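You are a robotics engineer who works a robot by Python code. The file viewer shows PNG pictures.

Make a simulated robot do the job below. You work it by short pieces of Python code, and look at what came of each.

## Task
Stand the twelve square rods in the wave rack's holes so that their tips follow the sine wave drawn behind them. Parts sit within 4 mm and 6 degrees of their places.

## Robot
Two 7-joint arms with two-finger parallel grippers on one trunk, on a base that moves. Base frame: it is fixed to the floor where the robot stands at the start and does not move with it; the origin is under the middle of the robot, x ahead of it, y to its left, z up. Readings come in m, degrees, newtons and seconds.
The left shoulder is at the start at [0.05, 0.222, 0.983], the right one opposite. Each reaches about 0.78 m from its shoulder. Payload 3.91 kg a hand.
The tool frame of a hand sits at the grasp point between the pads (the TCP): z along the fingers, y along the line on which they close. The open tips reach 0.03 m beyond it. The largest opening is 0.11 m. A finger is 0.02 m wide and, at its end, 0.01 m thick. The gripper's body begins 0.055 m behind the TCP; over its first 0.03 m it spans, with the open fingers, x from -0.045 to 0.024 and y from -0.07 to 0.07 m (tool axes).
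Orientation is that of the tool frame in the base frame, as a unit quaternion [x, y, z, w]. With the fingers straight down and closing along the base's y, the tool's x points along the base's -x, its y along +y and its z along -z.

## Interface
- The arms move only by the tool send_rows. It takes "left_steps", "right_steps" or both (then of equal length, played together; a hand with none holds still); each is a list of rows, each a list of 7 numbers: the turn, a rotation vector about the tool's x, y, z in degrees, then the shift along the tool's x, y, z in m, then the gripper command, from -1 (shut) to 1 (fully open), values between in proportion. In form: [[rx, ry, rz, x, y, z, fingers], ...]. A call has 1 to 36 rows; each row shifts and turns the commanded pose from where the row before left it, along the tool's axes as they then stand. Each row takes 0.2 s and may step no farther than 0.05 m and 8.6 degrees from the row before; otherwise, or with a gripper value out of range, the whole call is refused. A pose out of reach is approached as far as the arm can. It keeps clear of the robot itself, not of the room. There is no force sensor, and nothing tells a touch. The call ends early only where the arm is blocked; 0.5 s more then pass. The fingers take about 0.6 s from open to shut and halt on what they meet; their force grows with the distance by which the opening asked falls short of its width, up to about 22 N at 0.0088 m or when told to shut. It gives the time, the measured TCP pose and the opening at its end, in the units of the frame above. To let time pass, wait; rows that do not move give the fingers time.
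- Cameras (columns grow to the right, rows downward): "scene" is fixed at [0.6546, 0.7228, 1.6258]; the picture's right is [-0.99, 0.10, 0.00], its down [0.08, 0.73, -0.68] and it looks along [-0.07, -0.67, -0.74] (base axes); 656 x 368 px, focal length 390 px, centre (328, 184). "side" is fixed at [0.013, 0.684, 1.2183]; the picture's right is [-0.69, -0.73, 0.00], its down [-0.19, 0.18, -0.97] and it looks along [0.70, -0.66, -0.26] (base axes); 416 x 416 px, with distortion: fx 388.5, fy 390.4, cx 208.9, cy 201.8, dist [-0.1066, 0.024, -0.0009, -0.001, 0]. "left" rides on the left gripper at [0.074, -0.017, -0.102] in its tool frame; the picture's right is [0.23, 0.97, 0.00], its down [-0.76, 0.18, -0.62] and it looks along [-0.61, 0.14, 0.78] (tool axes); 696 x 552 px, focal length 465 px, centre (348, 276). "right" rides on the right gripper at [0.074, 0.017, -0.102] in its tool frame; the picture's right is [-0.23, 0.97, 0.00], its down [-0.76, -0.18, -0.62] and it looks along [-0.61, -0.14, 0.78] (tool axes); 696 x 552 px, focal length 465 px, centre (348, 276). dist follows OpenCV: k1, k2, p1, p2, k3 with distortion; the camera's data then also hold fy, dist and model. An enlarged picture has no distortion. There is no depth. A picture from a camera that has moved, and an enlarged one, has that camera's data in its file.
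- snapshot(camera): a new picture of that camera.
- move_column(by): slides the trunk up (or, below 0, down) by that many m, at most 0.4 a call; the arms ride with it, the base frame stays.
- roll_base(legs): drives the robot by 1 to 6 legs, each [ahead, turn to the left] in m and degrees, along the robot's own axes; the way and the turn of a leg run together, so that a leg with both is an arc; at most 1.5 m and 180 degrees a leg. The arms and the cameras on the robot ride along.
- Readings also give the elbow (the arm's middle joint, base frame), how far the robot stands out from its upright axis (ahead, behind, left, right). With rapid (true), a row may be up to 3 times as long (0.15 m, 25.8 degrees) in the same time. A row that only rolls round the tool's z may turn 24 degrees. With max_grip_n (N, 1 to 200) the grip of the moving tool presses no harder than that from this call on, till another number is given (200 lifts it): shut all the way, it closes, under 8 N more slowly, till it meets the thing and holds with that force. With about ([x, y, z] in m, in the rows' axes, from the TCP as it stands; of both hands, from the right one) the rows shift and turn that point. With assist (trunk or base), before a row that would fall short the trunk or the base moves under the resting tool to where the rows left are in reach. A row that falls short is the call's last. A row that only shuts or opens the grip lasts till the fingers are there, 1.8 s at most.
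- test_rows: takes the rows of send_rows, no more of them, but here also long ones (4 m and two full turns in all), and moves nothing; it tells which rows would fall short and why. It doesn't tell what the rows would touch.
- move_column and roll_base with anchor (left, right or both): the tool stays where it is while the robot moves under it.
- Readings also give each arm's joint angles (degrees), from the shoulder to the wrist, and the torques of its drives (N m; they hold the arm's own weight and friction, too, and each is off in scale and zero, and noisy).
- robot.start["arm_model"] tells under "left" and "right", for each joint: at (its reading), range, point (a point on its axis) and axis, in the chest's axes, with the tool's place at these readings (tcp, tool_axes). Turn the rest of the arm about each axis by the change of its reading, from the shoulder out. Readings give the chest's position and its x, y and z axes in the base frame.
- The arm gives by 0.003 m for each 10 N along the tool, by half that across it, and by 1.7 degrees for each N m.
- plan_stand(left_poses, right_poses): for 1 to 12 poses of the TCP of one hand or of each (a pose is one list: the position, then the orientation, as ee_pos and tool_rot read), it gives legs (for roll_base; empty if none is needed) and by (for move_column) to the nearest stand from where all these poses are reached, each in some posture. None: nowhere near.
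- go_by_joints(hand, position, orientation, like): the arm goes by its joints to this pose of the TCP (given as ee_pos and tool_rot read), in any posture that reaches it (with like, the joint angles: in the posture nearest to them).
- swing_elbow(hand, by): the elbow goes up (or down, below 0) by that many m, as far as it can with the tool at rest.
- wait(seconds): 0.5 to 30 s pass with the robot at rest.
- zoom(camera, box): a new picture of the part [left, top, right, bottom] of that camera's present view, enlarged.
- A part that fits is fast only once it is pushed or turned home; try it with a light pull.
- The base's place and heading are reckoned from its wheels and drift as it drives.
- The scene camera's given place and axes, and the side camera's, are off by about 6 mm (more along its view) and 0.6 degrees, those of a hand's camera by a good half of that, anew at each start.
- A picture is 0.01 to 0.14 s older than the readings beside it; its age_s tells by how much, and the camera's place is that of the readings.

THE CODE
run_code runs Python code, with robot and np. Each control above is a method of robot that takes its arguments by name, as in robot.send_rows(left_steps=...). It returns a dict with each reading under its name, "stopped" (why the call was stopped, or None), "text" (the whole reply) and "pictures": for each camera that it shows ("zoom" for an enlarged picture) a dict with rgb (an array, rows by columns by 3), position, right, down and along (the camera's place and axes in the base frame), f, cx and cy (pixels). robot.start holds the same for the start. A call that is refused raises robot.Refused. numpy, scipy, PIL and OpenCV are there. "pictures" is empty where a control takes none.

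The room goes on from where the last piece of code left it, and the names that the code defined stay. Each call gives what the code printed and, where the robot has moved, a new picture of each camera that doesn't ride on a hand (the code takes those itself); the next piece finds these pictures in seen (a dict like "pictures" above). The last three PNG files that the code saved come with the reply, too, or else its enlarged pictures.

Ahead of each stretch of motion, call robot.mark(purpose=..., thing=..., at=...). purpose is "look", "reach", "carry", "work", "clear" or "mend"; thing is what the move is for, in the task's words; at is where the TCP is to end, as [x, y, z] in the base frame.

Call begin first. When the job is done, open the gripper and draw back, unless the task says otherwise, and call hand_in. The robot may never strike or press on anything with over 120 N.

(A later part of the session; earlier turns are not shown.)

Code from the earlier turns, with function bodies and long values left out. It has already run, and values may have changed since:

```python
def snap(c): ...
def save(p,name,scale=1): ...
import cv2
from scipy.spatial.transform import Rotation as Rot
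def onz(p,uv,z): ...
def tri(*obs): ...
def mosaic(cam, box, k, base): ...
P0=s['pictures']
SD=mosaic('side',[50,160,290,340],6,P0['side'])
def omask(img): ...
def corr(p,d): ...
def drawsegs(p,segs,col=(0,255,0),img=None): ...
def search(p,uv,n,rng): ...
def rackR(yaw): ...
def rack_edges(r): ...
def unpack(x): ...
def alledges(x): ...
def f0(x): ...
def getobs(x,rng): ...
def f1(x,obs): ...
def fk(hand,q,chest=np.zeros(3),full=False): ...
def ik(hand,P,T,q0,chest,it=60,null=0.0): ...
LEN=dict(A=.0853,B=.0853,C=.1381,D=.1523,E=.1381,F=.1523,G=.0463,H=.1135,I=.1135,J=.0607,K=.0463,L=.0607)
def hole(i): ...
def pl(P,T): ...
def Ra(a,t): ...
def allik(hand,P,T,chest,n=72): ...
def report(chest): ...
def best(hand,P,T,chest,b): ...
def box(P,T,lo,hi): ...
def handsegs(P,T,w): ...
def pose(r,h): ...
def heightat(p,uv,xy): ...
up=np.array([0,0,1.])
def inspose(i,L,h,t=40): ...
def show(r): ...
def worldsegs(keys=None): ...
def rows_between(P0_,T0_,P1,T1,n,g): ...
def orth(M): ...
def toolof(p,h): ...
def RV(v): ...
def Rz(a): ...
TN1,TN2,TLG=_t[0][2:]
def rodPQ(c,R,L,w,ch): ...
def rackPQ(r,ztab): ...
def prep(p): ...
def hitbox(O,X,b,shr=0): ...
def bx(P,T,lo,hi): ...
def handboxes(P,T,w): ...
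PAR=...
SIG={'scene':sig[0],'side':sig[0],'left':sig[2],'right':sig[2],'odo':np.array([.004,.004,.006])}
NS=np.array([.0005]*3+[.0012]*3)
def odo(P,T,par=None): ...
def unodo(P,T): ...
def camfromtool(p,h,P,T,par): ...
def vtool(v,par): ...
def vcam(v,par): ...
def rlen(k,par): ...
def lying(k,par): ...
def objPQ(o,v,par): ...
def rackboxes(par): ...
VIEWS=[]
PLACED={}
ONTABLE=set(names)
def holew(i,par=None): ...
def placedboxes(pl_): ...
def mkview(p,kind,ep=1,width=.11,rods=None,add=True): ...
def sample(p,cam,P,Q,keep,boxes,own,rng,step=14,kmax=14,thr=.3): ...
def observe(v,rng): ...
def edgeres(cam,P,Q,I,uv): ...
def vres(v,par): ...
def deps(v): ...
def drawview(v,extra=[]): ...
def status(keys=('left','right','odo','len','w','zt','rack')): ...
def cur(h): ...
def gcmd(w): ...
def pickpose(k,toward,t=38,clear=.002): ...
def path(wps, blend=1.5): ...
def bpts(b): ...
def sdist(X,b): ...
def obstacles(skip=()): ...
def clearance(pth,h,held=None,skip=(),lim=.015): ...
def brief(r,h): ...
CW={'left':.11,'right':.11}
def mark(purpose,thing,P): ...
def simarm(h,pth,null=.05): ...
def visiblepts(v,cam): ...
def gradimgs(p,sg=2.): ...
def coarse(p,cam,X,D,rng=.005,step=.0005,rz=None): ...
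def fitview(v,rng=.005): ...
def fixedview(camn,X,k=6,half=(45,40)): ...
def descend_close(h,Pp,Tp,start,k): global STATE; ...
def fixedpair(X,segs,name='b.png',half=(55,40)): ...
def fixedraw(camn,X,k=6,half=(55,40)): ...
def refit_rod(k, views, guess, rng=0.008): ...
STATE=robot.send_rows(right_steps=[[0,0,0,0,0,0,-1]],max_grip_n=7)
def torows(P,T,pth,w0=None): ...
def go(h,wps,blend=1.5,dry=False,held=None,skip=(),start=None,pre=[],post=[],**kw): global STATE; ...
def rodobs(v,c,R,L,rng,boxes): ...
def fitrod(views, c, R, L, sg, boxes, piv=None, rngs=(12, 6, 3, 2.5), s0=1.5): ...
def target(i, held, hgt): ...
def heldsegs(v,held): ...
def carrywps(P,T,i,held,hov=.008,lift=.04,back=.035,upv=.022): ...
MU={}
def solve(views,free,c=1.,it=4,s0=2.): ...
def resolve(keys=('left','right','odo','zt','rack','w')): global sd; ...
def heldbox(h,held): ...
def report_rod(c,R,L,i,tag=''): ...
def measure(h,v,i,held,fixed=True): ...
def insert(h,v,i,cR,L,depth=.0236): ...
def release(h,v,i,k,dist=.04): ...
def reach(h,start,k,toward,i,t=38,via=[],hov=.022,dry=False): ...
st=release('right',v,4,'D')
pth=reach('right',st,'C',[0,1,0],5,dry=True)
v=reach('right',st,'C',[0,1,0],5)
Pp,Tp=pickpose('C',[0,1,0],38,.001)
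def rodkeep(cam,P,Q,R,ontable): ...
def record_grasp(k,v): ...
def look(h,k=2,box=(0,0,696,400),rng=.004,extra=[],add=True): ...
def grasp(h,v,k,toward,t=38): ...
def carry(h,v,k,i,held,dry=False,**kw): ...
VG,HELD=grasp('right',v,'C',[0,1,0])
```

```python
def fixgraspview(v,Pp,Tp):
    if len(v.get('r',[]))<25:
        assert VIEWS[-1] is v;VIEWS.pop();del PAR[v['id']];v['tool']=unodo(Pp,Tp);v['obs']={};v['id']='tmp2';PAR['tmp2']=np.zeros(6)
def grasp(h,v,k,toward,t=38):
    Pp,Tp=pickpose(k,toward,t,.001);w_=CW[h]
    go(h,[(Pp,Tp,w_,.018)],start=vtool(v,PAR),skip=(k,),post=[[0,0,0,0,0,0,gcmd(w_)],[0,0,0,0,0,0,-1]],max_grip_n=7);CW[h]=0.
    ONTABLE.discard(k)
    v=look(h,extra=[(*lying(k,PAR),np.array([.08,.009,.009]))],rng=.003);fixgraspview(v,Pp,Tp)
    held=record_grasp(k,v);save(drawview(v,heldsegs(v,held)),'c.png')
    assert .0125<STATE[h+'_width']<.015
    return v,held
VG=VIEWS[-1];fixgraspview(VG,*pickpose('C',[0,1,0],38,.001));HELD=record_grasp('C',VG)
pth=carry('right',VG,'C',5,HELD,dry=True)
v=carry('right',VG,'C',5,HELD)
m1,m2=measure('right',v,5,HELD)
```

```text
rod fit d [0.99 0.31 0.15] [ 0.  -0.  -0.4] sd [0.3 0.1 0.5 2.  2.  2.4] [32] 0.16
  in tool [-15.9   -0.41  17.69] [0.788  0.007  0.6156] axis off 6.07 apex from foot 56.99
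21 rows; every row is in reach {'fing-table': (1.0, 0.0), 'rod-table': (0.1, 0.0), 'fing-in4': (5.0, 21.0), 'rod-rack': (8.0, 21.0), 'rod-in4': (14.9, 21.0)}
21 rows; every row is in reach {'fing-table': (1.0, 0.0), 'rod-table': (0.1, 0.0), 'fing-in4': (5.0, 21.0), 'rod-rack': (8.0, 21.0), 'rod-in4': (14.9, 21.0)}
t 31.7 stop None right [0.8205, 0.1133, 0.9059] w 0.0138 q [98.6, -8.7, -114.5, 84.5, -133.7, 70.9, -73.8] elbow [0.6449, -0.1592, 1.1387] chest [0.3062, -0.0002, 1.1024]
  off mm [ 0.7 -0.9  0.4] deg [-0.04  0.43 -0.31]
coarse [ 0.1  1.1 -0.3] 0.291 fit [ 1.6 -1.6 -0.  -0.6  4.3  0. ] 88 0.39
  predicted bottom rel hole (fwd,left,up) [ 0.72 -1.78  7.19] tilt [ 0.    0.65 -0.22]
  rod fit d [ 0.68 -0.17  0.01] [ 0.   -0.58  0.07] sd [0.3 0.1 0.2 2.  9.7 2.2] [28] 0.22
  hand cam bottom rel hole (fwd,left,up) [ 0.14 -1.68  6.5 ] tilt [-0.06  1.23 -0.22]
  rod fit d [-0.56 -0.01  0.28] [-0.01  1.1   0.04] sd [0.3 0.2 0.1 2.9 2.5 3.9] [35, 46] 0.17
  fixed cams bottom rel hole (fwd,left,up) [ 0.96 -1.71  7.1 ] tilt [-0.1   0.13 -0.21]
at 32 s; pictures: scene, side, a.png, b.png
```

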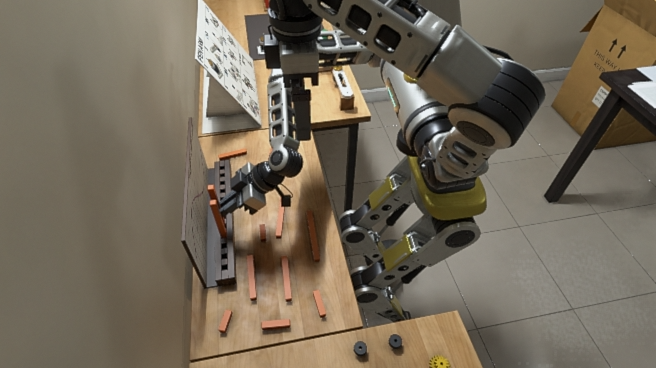

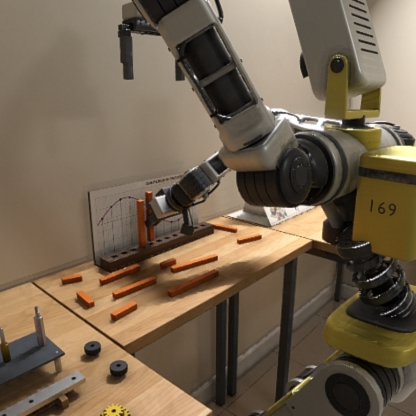

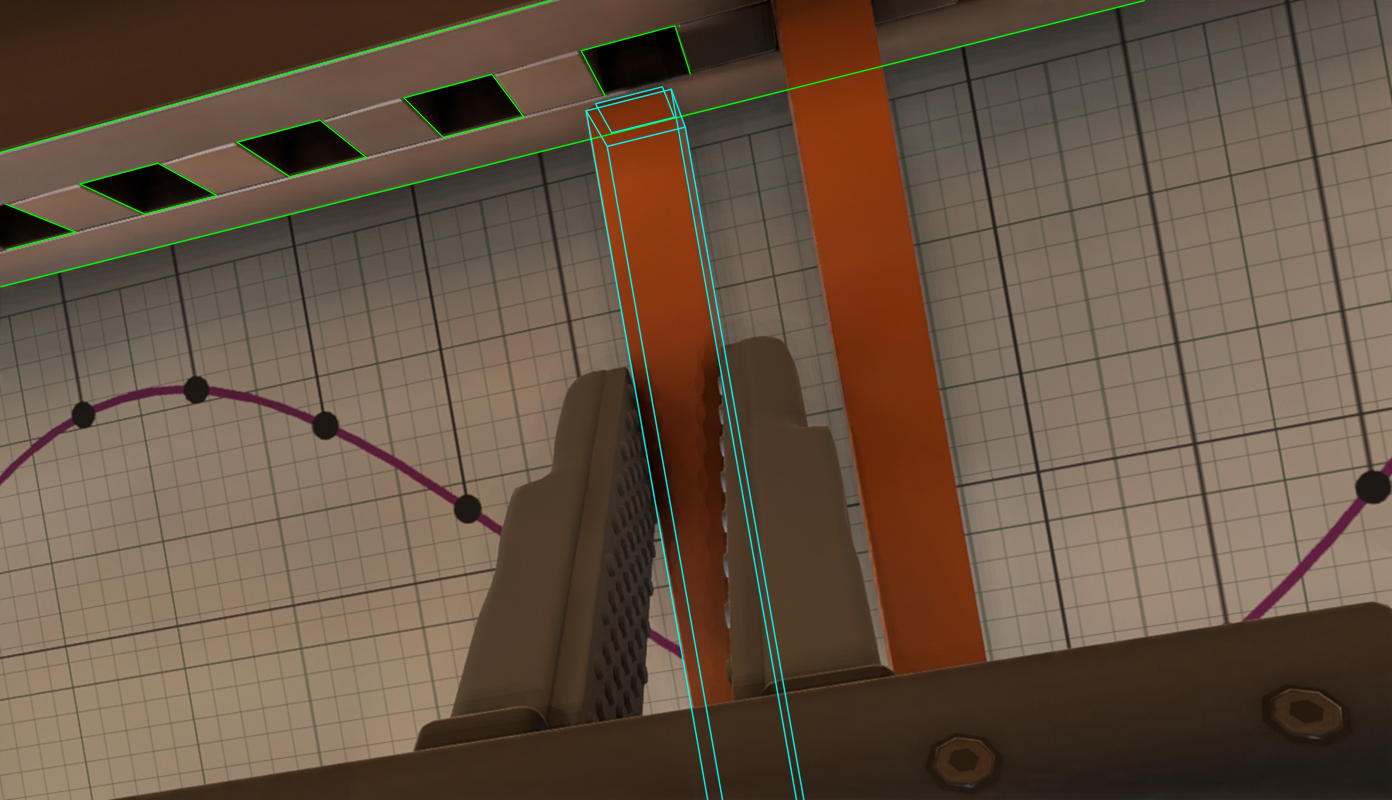

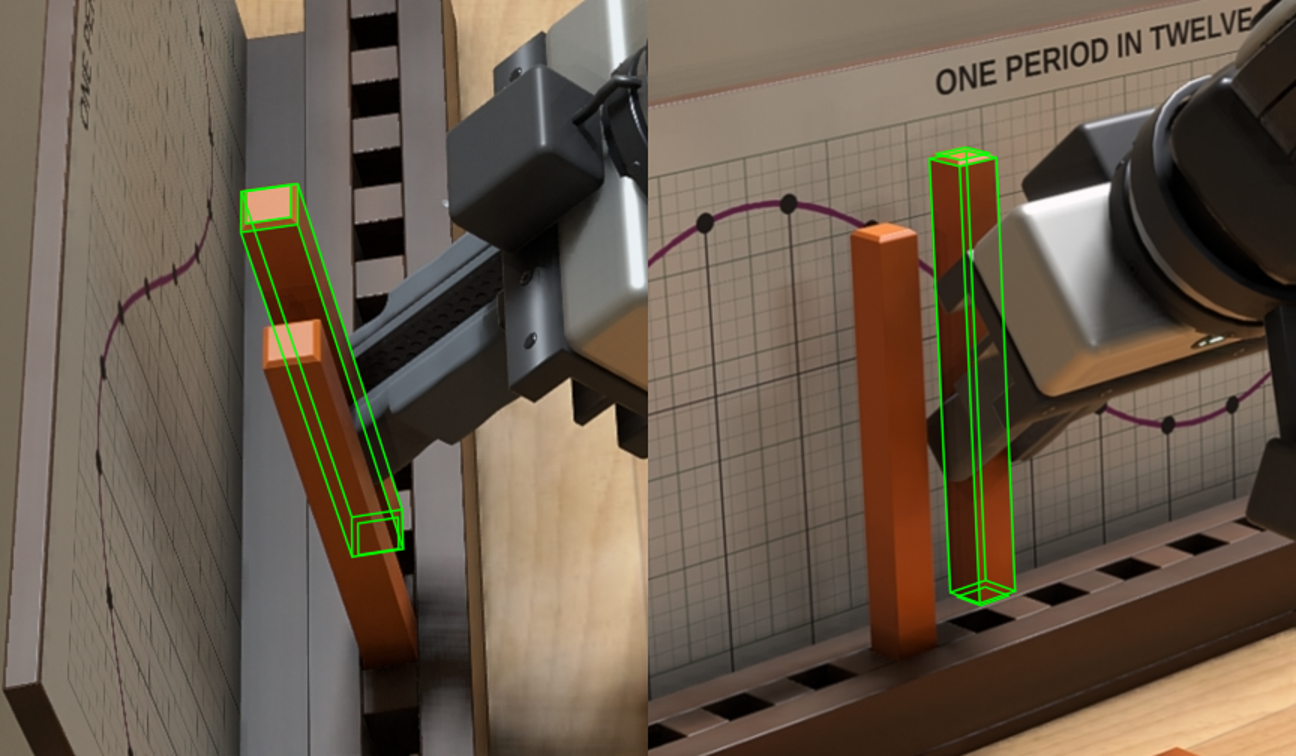

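```python
def seat(h,v,i,cR,L):
    held=insert(h,v,i,cR,L)
    v=look(h,extra=[heldbox(h,held)],rng=.004,add=False)
    save(drawview(v,heldsegs(v,held)),'a.png')
    Pt,Tt=vtool(v,PAR);c,R=Pt+Tt@held[0],Tt@held[1];o,e=report_rod(c,R,L,i,'seated (by hand pose)')
    fixedpair(holew(i)+up*(L/2-.015),heldsegs(v,held),half=(45,42))
    return v,o,e
v,o,e=seat('right',v,5,m2,HELD[2])
```

```text
5 rows; every row is in reach {'fing-in4': (5.2, 2.0), 'rod-rack': (-14.4, 3.5), 'rod-in4': (14.9, 2.0), 'rod-table': (6.2, 5.0)}
t 33.1 stop None right [0.8193, 0.1155, 0.8753] w 0.0138 q [95.2, -9.9, -117.4, 82.7, -137.3, 69.6, -71.2] elbow [0.6435, -0.1526, 1.1218] chest [0.3062, -0.0002, 1.1024]
  off mm [-0.9  1.4  1.1] deg [ 0.13 -0.5   0.05]
  force by arm [ 2.1  2.5 -3. ]
coarse [ 0.1  1.1 -0.3] 0.295 fit [ 0.4 -0.8  0.1 -1.2  1.4  1.3] 117 0.39
  seated (by hand pose) bottom rel hole (fwd,left,up) [  0.71  -0.45 -22.97] tilt [-0.02 -0.41  0.12]
at 33 s; pictures: scene, side, a.png, b.png
```

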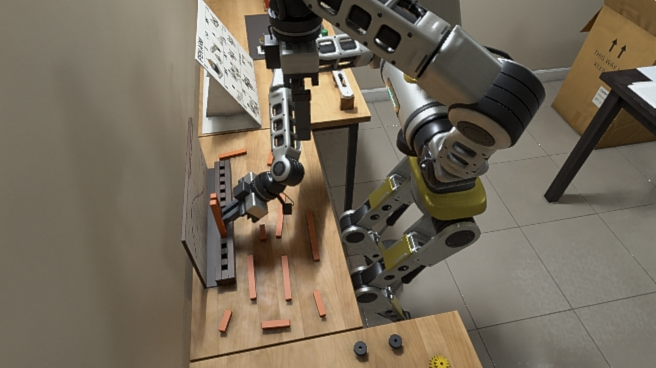

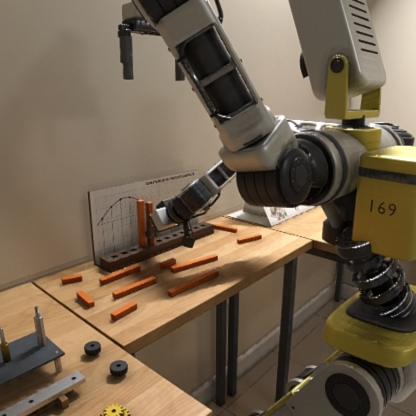

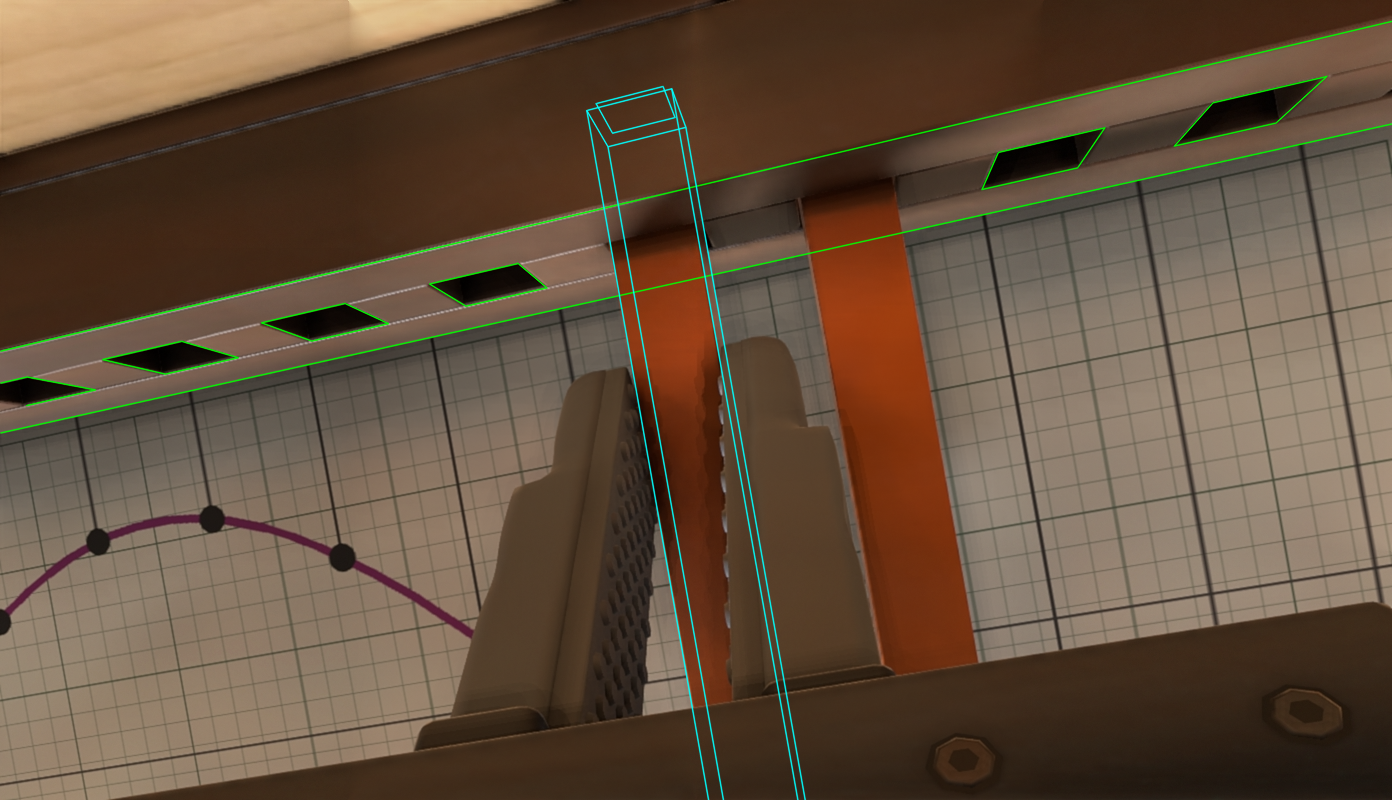

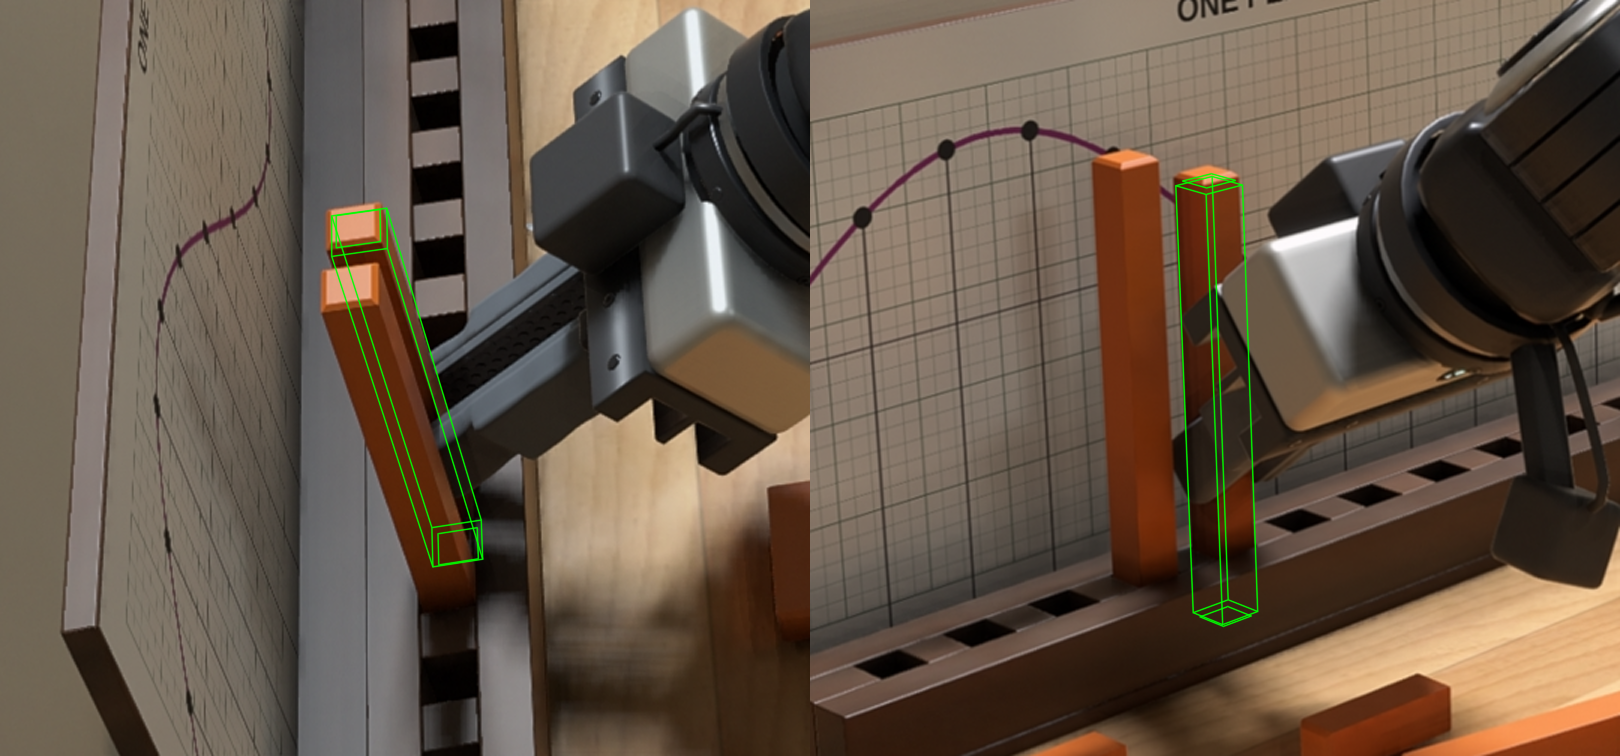

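```python
def checkplaced(idx=None,pic='b.png'):
    cen=holew(6.5)+up*.05
    fv=[mkview(fixedraw('scene',cen,6,(40,85)),'scene',add=False),mkview(fixedraw('side',cen,6,(75,55)),'side',add=False)]
    hb=[]
    for h in('left','right'):
        Pt,Tt=cur(h);hb+=handboxes(Pt,Tt,STATE[h+'_width'])+[bx(Pt,Tt,[-.045,-.045,-.26],[.045,.045,-.1]),bx(Pt,Tt,[.03,-.04,-.14],[.11,.04,-.09])]
    old=PAR['rack'].copy();SIG['rack']=np.array([.003,.003,.02,1e-6,1e-6,1e-6,1e-6,1e-6]);MU['rack']=old
    for w_ in fv:w_['rods']=[];w_['extra']=hb
    for r_ in(4,2.5):
        for w_ in fv:observe(w_,r_)
        solve(fv,['rack'],c=.8,it=3)
    dr=PAR['rack']-old;print('  rack moved mm',(dr[:2]*1000).round(2),'deg',np.degrees(dr[2]).round(2));PAR['rack']=old;del SIG['rack'],MU['rack']
    f=Rz(old[2])[:,0];R=np.c_[-up,np.cross(-f,-up),-f];ims=[w_['p']['rgb'].copy() for w_ in fv];out={}
    for i in (sorted(PLACED) if idx is None else idx):
        L=rlen(PLACED[i],PAR);c=holew(i)+up*(L/2-.0238);others=placedboxes({a:b for a,b in PLACED.items() if a!=i})
        c2,R2=fitrod(fv,c,R,L,np.array([.003,.0006,.0006,.02,.03,.03]),hb+others+rackboxes(PAR),holew(i)-up*.012,rngs=(9,5,2.5))
        top=(c2-R2[:,0]*L/2-holew(i))@Rz(old[2])*1000;out[i]=(c2,R2)
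        print(' hole',i,PLACED[i],'tip (fwd,left,up)',top.round(1),'depth',round(L*1000-top[2],1),'lean',np.degrees(np.arccos(-R2[2,0])).round(1))
        for im,w_ in zip(ims,fv):drawsegs(vcam(w_,PAR),zip(*rodPQ(c2,R2,L,*PAR['w'])),img=im)
    hh=max(m.shape[0] for m in ims);save(np.hstack([np.pad(m,((0,hh-m.shape[0]),(0,0),(0,0))) for m in ims]),pic);return out
st=release('right',v,5,'C')
checkplaced()
pth=reach('right',st,'B',[0,1,0],7,dry=True);simarm('right',pth[::3])
```

```text
4 rows; every row is in reach {'fing-in4': (1.9, 1.0)}
t 34.5 stop None right [0.7882, 0.111, 0.9008] w 0.0206 q [99.0, -8.5, -114.9, 91.7, -135.4, 75.3, -68.4] elbow [0.6426, -0.1609, 1.1426] chest [0.3061, -0.0002, 1.1024]
  off mm [-0.9 -0.2  1.5] deg [ 0.06 -0.1   0.04]
  rack moved mm [ 0.08 -0.07] deg 0.0
  rod fit d [-0.28 -0.17  0.38] [0.54 0.21 0.16] sd [0.4 0.3 0.2 9.  2.5 3.4] [65, 78] 0.25
 hole 4 D tip (fwd,left,up) [ -0.9   0.6 129.3] depth 23.5 lean 0.3
  rod fit d [-0.38  0.09  0.01] [0.69 0.13 0.02] sd [0.4 0.3 0.2 9.5 2.9 4.1] [46, 69] 0.22
 hole 5 C tip (fwd,left,up) [ -0.3  -0.  115. ] depth 23.4 lean 0.1
20 rows; every row is in reach {'body-manual': (-8.6, 18.5), 'fing-B': (11.5, 20.0)}
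[  99.   -7. -114.   92. -135.   75.  -68.] 0.0 [ 0.65 -0.17  1.14]
[  97.    3. -109.   99. -128.   76.  -58.] 0.0 [ 0.65 -0.22  1.13]
[  94.   17. -103.  106. -121.   74.  -48.] 0.0 [ 0.65 -0.29  1.12]
[  90.   31.  -97.  112. -112.   69.  -41.] 0.0 [ 0.62 -0.36  1.1 ]
[  85.   45.  -92.  115. -101.   63.  -37.] 0.0 [ 0.58 -0.42  1.08]
[ 78.  59. -87. 115. -87.  56. -37.] 0.0 [ 0.52 -0.47  1.07]
[ 70.  66. -85. 113. -79.  50. -41.] 0.0 [ 0.49 -0.49  1.06]
at 35 s; pictures: scene, side, b.png
```

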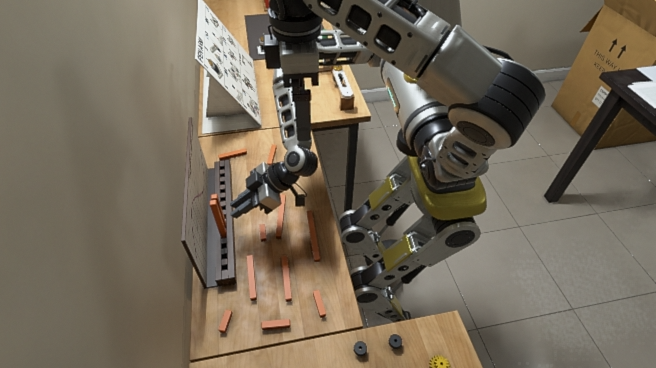

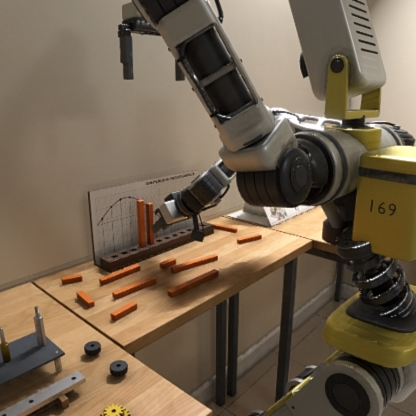

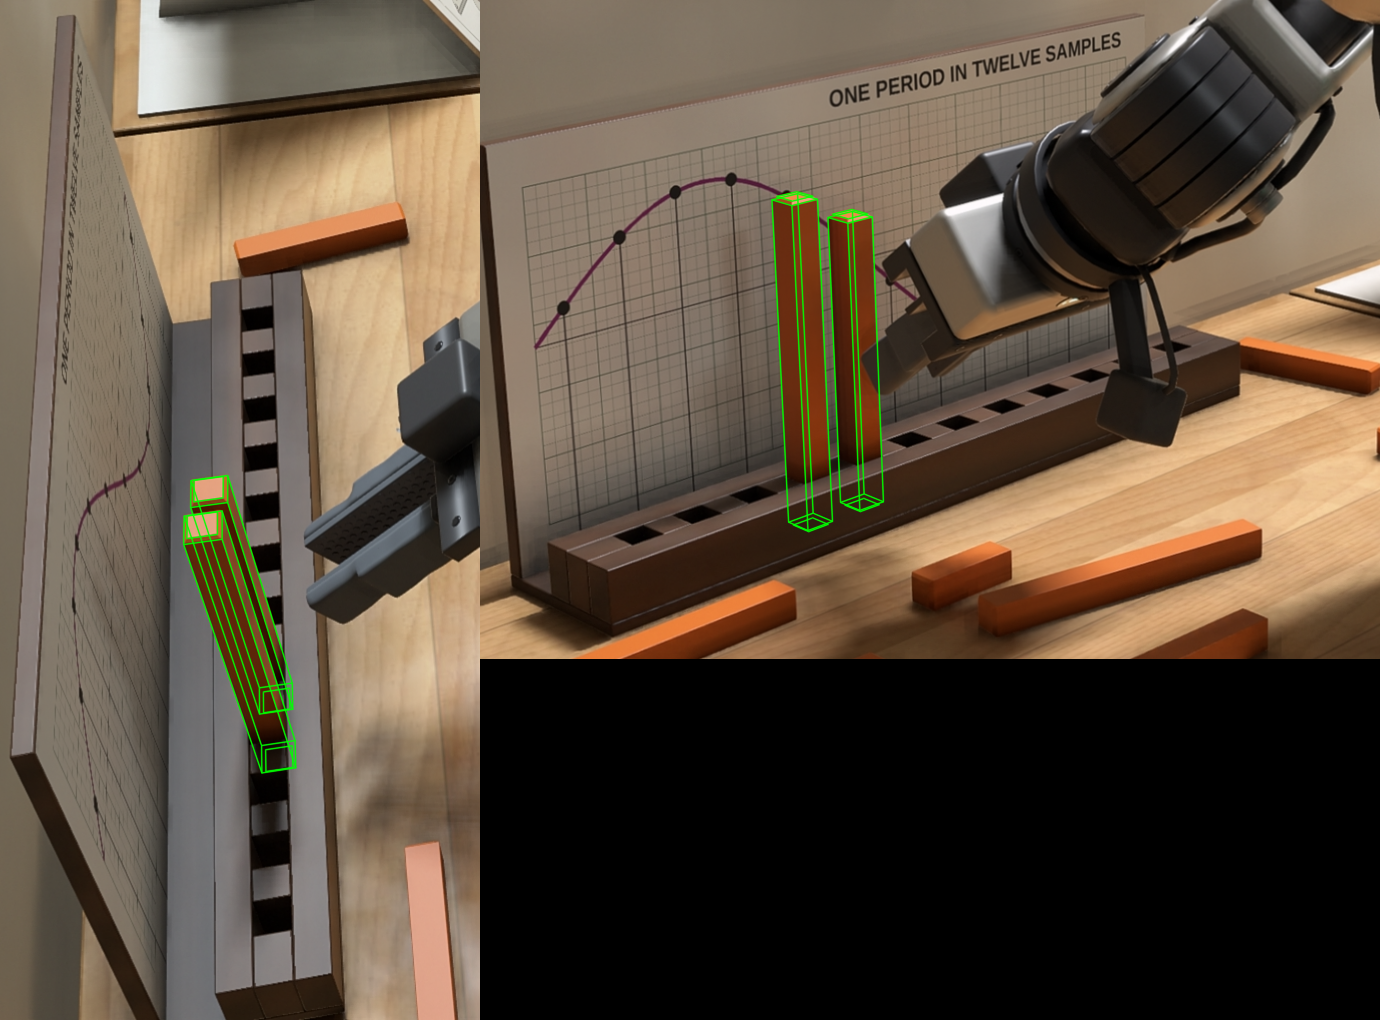

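```python
ms=corr(mosaic('scene',[185,40,295,140],6,P0['scene']),PAR['scene']);save(ms,'a.png')
ms2=corr(P0['scene'],PAR['scene'])
b0=onz(ms2,(261,126),PAR['zt'][0]);print('front-left foot',b0, onz(corr(SD,PAR['side']),(1328,400),PAR['zt'][0]))
# top corner from start pictures
und=cv2.undistortPoints(np.array([[[236.,142.]]]),np.array([[388.5,0,208.9],[0,390.4,201.8],[0,0,1]]),np.array(P0['side']['dist']))[0,0]
sd0=corr(P0['side'],PAR['side'])
top,res=tri((ms2,(196,58)),(sd0,(208.9+388.5*und[0],201.8+390.4*und[1])));print('top',top,res)
Pp,Tp=pickpose('B',[0,1,0],38,.001);print('wrist',Pp-Tp[:,2]*.19)
```

```text
front-left foot [ 0.75410249 -0.30688673  0.80014061] [ 0.75759156 -0.30817364  0.80014061]
top [ 0.89703768 -0.28040528  1.0706772 ] [0.00030296847191529875, 0.00030296847191511547]
wrist [ 0.69402007 -0.2865384   0.98065959]
at 35 s; pictures: a.png
```

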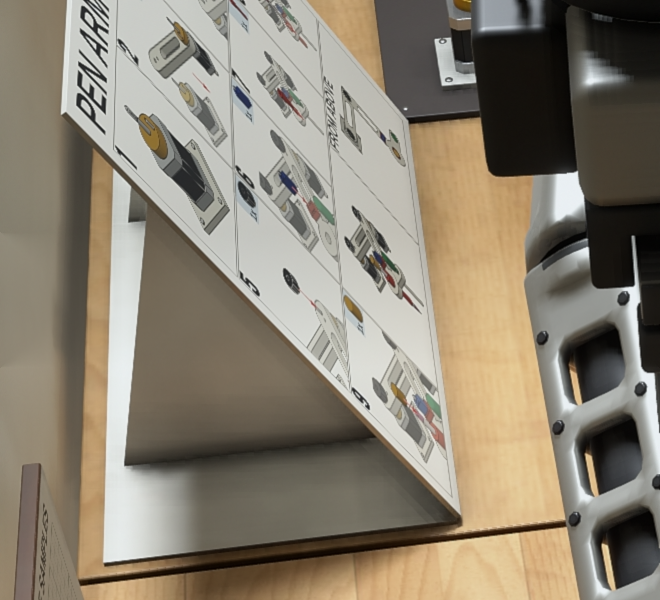

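```python
_obs0=obstacles
def obstacles(skip=()):
    o=_obs0(skip);a=top-b0;l=np.linalg.norm(a);a=a/l;s_=np.array([-.1,1,0]);s_=s_-a*(s_@a);s_/=np.linalg.norm(s_)
    o['manual']=bx(b0,np.c_[np.cross(s_,a),s_,a],[-.005,-.45,0],[.1,.015,l]);return o
def measure(h,v,i,held):
    Pt,Tt=vtool(v,PAR);c,R,L=Pt+Tt@held[0],Tt@held[1],held[2];hb=handboxes(Pt,Tt,.014)+placedboxes(PLACED)
    hb2=hb+[bx(Pt,Tt,[-.045,-.045,-.26],[.045,.045,-.1]),bx(Pt,Tt,[.03,-.04,-.14],[.11,.04,-.09])]
    report_rod(c,R,L,i,'predicted');piv=Pt+Tt@[-.004,0,.024]
    c1,R1=fitrod([v],c,R,L,np.array([.0003,.0003,.0002,.002,.003,.004]),hb,piv,rngs=(5,2.5));report_rod(c1,R1,L,i,'hand cam')
    fv=[mkview(fixedraw(cn,c,6,(36,42)),cn,add=False) for cn in('scene','side')]
    try:
        c2,R2=fitrod(fv,c1,R1,L,np.array([.0006,.0004,.0006,.003,.008,.004]),hb2,piv,rngs=(4,2.5));report_rod(c2,R2,L,i,'fixed cams')
    except ValueError: c2,R2=c1,R1;print('  hidden from fixed cams')
    ims=[drawsegs(vcam(w_,PAR),zip(*rodPQ(c2,R2,L,*PAR['w'])),img=w_['p']['rgb'].copy()) for w_ in fv];hh=min(m.shape[0] for m in ims)
    save(np.hstack([m[:hh] for m in ims]),'b.png',1.5)
    return (c1,R1),(c2,R2)
v=reach('right',st,'B',[0,1,0],7)
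Pp,Tp=pickpose('B',[0,1,0],38,.001);dd=(Pp-vtool(v,PAR)[0])*1000;print(dd.round(1))
assert np.abs(dd[:2]).max()<3.5 and abs(dd[2]+22)<2.5
VG,HELD=grasp('right',v,'B',[0,1,0])
pth=carry('right',VG,'B',7,HELD,dry=True)
```

```text
20 rows; every row is in reach {'fing-B': (11.5, 20.0)}
t 38.9 stop None right [0.7141, -0.1703, 0.8525] w 0.0276 q [70.7, 65.5, -87.3, 113.5, -79.4, 47.8, -40.7] elbow [0.4888, -0.486, 1.0587] chest [0.3062, -0.0002, 1.1024]
  off mm [-1.3  0.9 -0.4] deg [ 0.08 -0.3  -0.34]
coarse [-0.2 -1.   1. ] 0.299 fit [ 0.4  1.1 -1.2  0.3  0.2 -0.4] 39 0.33
[  1.1  -0.9 -20.4]
5 rows; every row is in reach {'fing-table': (1.0, 3.0)}
t 41.2 stop None right [0.7147, -0.1703, 0.8325] w 0.0136 q [70.6, 64.5, -90.5, 111.4, -78.9, 45.3, -42.9] elbow [0.4964, -0.4819, 1.0554] chest [0.3062, -0.0002, 1.1019]
  off mm [-0.7  0.9  1.6] deg [ 0.04  0.37 -0.02]
coarse [-0.5  0.3  3.1] 0.3 fit [ 1.7 -0.6 -3.4  0.2  0.5 -0.8] 9 0.28
  rod fit d [ 0.04  0.3  -0.25] [-0.    0.01 -0.01] sd [0.3 0.1 0.5 2.  2.  1.8] [38] 0.14
  in tool [-0.75 -0.3  30.04] [7.880e-01 1.000e-04 6.157e-01] axis off 5.67 apex from foot 50.04
22 rows; every row is in reach {'fing-table': (1.0, 0.0), 'rod-table': (-0.3, 0.0), 'rod-rack': (8.0, 22.0)}
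at 41 s; pictures: scene, side, a.png, c.png
```

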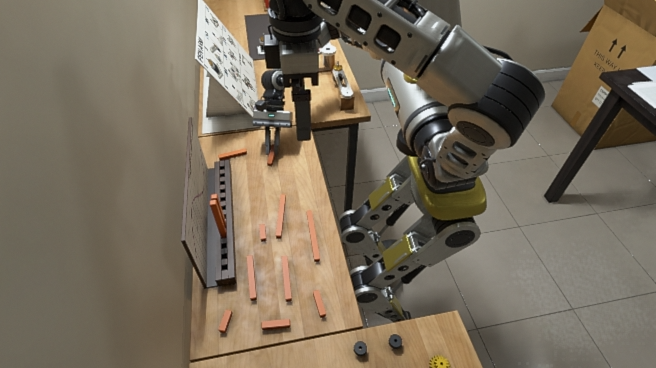

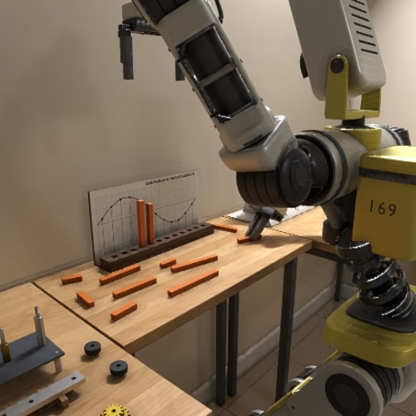

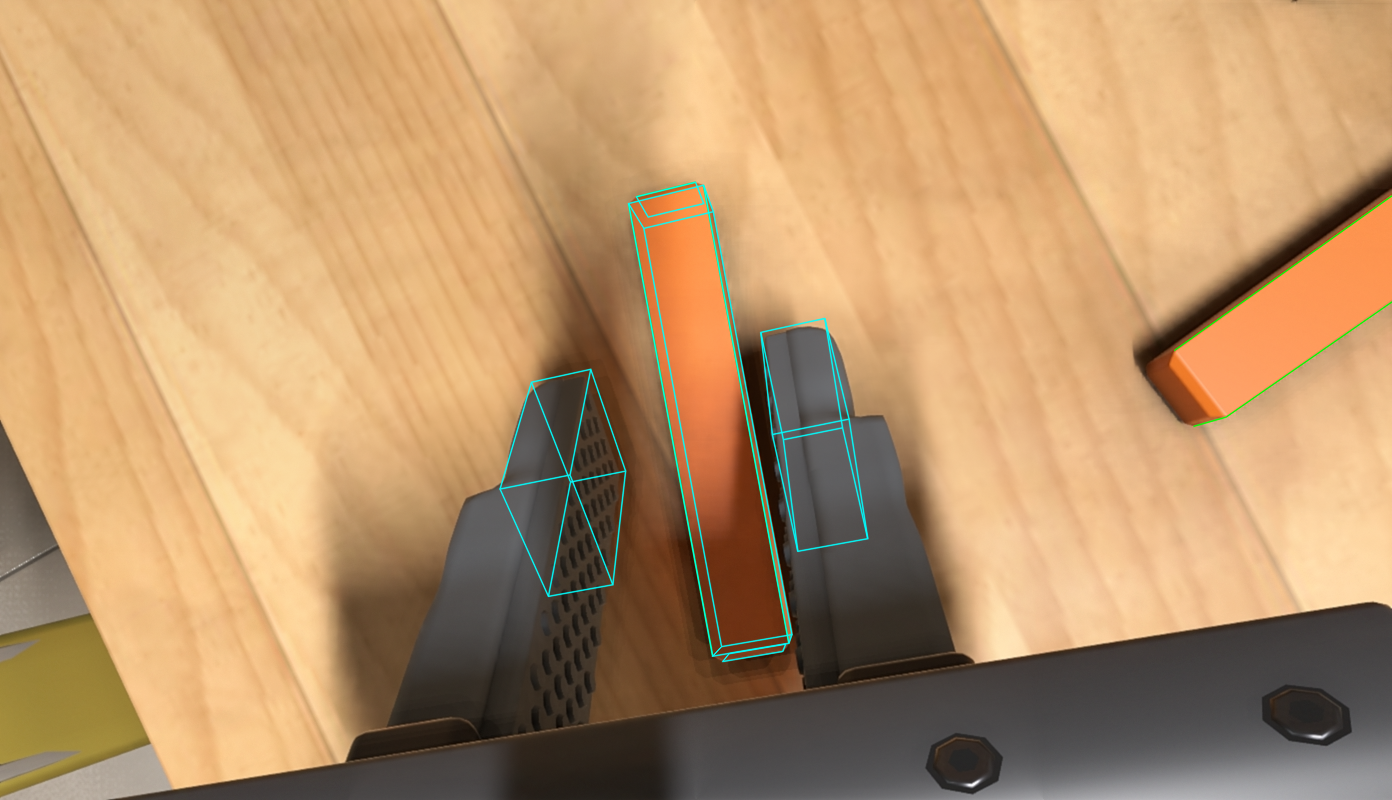

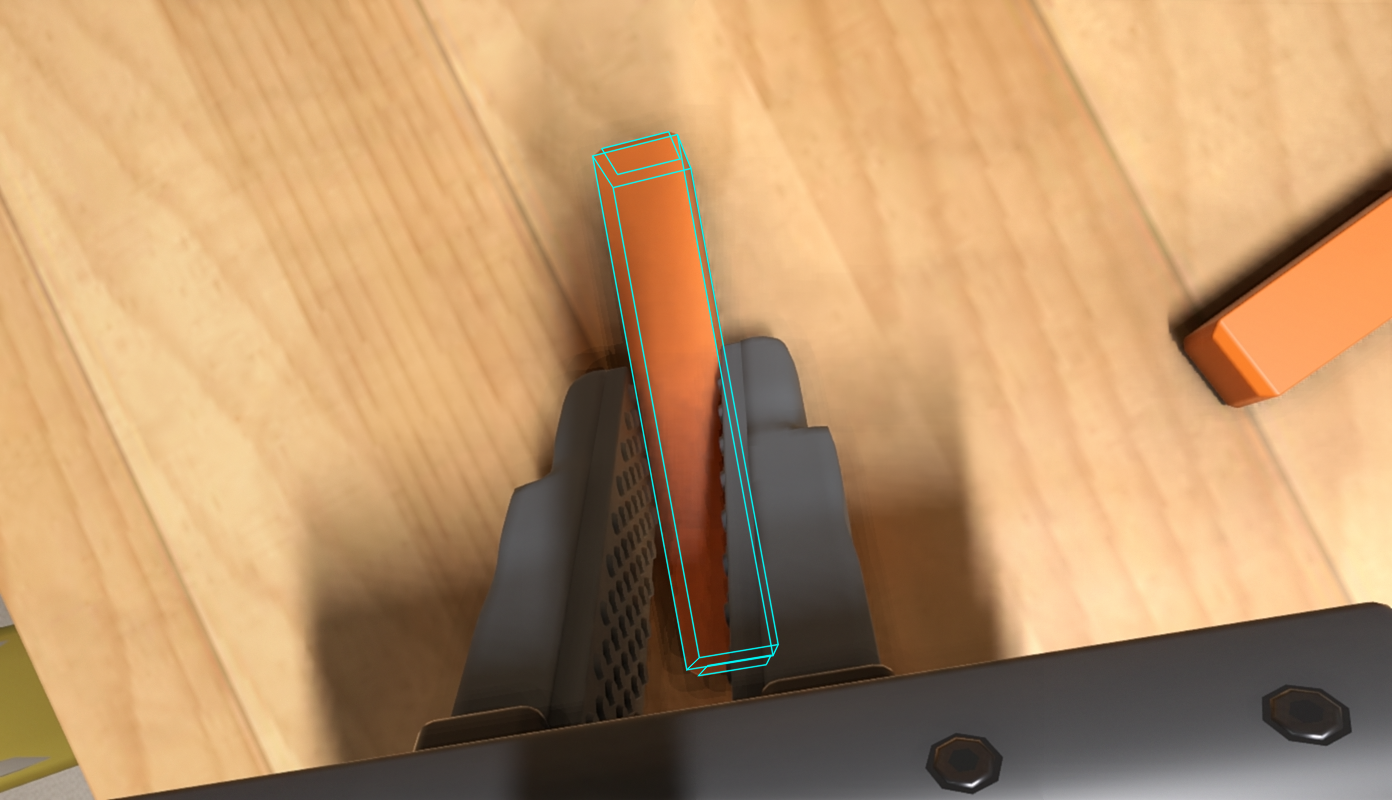

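```python
v=carry('right',VG,'B',7,HELD,hov=.0065)
m1,m2=measure('right',v,7,HELD)
```

```text
22 rows; every row is in reach {'fing-table': (1.0, 0.0), 'rod-table': (-0.3, 0.0), 'rod-rack': (6.5, 22.0)}
t 46.1 stop None right [0.8243, 0.0544, 0.898] w 0.0136 q [96.5, 3.1, -114.2, 95.2, -140.8, 71.5, -73.5] elbow [0.6521, -0.2191, 1.1307] chest [0.3069, -0.0001, 1.107]
  off mm [ 0.1 -0.   1. ] deg [-0.11  0.14  0.1 ]
coarse [0.1 1.9 0.8] 0.297 fit [ 0.2 -2.1 -0.7 -0.6  4.5 -0.1] 106 0.34
  predicted bottom rel hole (fwd,left,up) [ 0.05 -0.87  7.11] tilt [-0.12  0.43  0.22]
  rod fit d [ 0.03 -0.19 -0.01] [ 0.   -0.01  0.07] sd [0.1 0.1 0.2 2.  2.9 1.6] [43] 0.07
  hand cam bottom rel hole (fwd,left,up) [ 0.06 -0.75  7.08] tilt [-0.2   0.44  0.22]
  rod fit d [ 0.05 -0.04  0.15] [ 0.    0.44 -0.06] sd [0.3 0.2 0.2 3.  4.  3.6] [21, 29] 0.28
  fixed cams bottom rel hole (fwd,left,up) [ 0.28 -0.65  7.05] tilt [-0.13  0.    0.22]
at 46 s; pictures: scene, side, a.png, b.png
```

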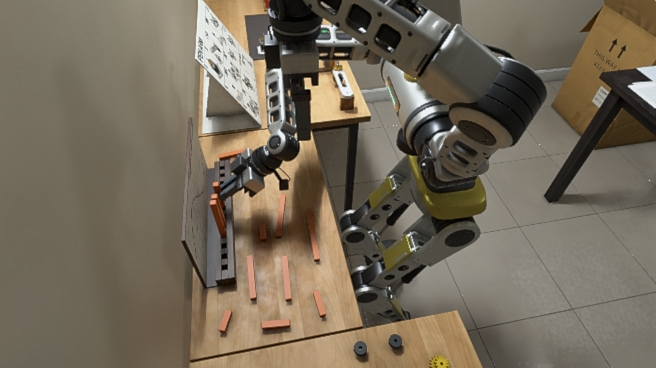

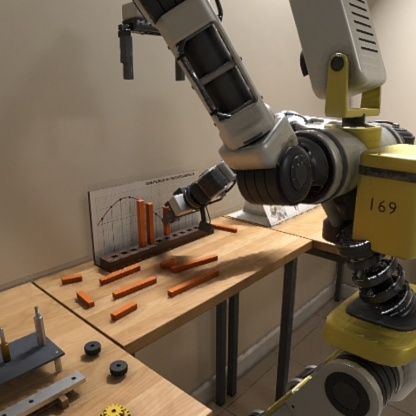

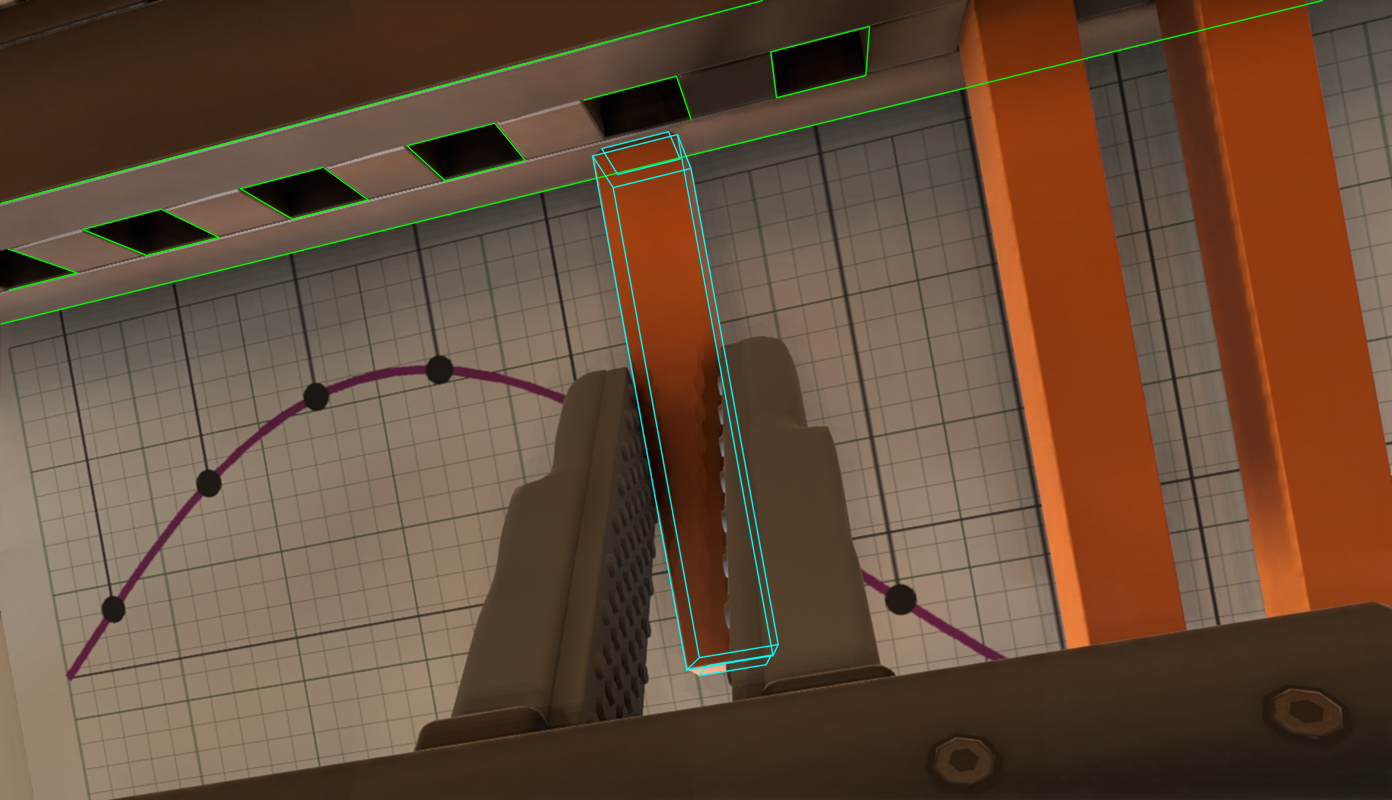

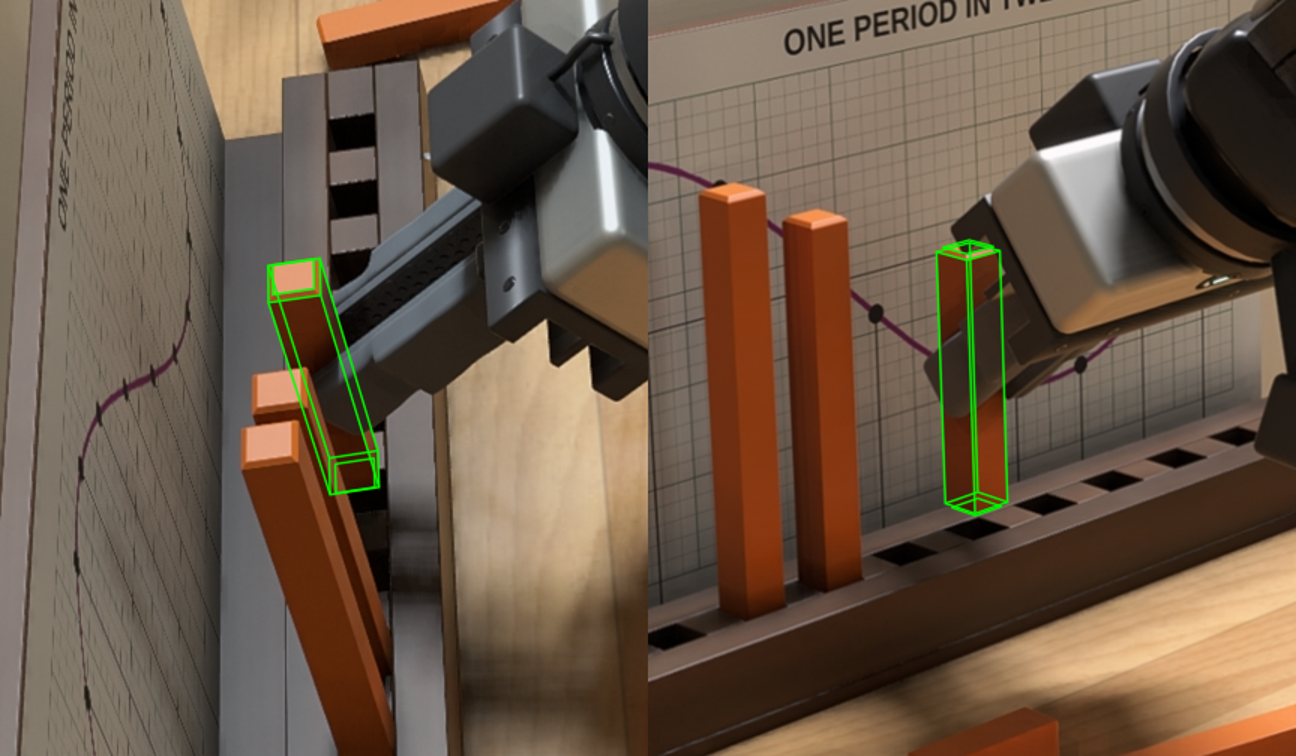

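```python
def insert(h,v,i,cR,L,depth=.0232):
    Pt,Tt=vtool(v,PAR);held=(Tt.T@(cR[0]-Pt),Tt.T@cR[1],L);tq0=np.array(STATE[h+'_joint torques'])
    Pa,Ta=target(i,held,.0035);Pm,Tm=target(i,held,-.004);Pb,Tb=target(i,held,-depth)
    r=go(h,[(Pa,Ta,0.,.004),(Pm,Tm,0.,.005),(Pb,Tb,0.,.01)],blend=1,start=(Pt,Tt),held=held)
    q=np.array(STATE[h+'_joint angles']);p_,t_,ax,pt=fk(h,q,np.array(STATE['chest position']),True);J=np.cross(ax,p_-pt)
    print('  force by arm',np.linalg.lstsq(J,np.array(STATE[h+'_joint torques'])-tq0,rcond=None)[0].round(1))
    return held
v,o,e=seat('right',v,7,m2,HELD[2])
```

```text
6 rows; every row is in reach {'rod-rack': (-14.8, 4.5), 'rod-table': (6.6, 6.0), 'fing-rack': (11.2, 6.0)}
t 47.7 stop None right [0.8239, 0.0542, 0.8675] w 0.0136 q [93.0, 1.9, -116.5, 93.0, -144.4, 70.3, -71.3] elbow [0.6545, -0.216, 1.112] chest [0.3069, -0.0001, 1.107]
  off mm [-0.5 -0.  -0.1] deg [-0.08 -0.18  0.1 ]
  force by arm [-0.6  0.9 -0. ]
coarse [ 1.1  1.5 -0.2] 0.295 fit [-0.  -1.4 -0.1 -0.8  1.4 -1.3] 94 0.39
  seated (by hand pose) bottom rel hole (fwd,left,up) [  0.55  -0.51 -23.65] tilt [-0.12 -0.07  0.13]
at 48 s; pictures: scene, side, a.png, b.png
```

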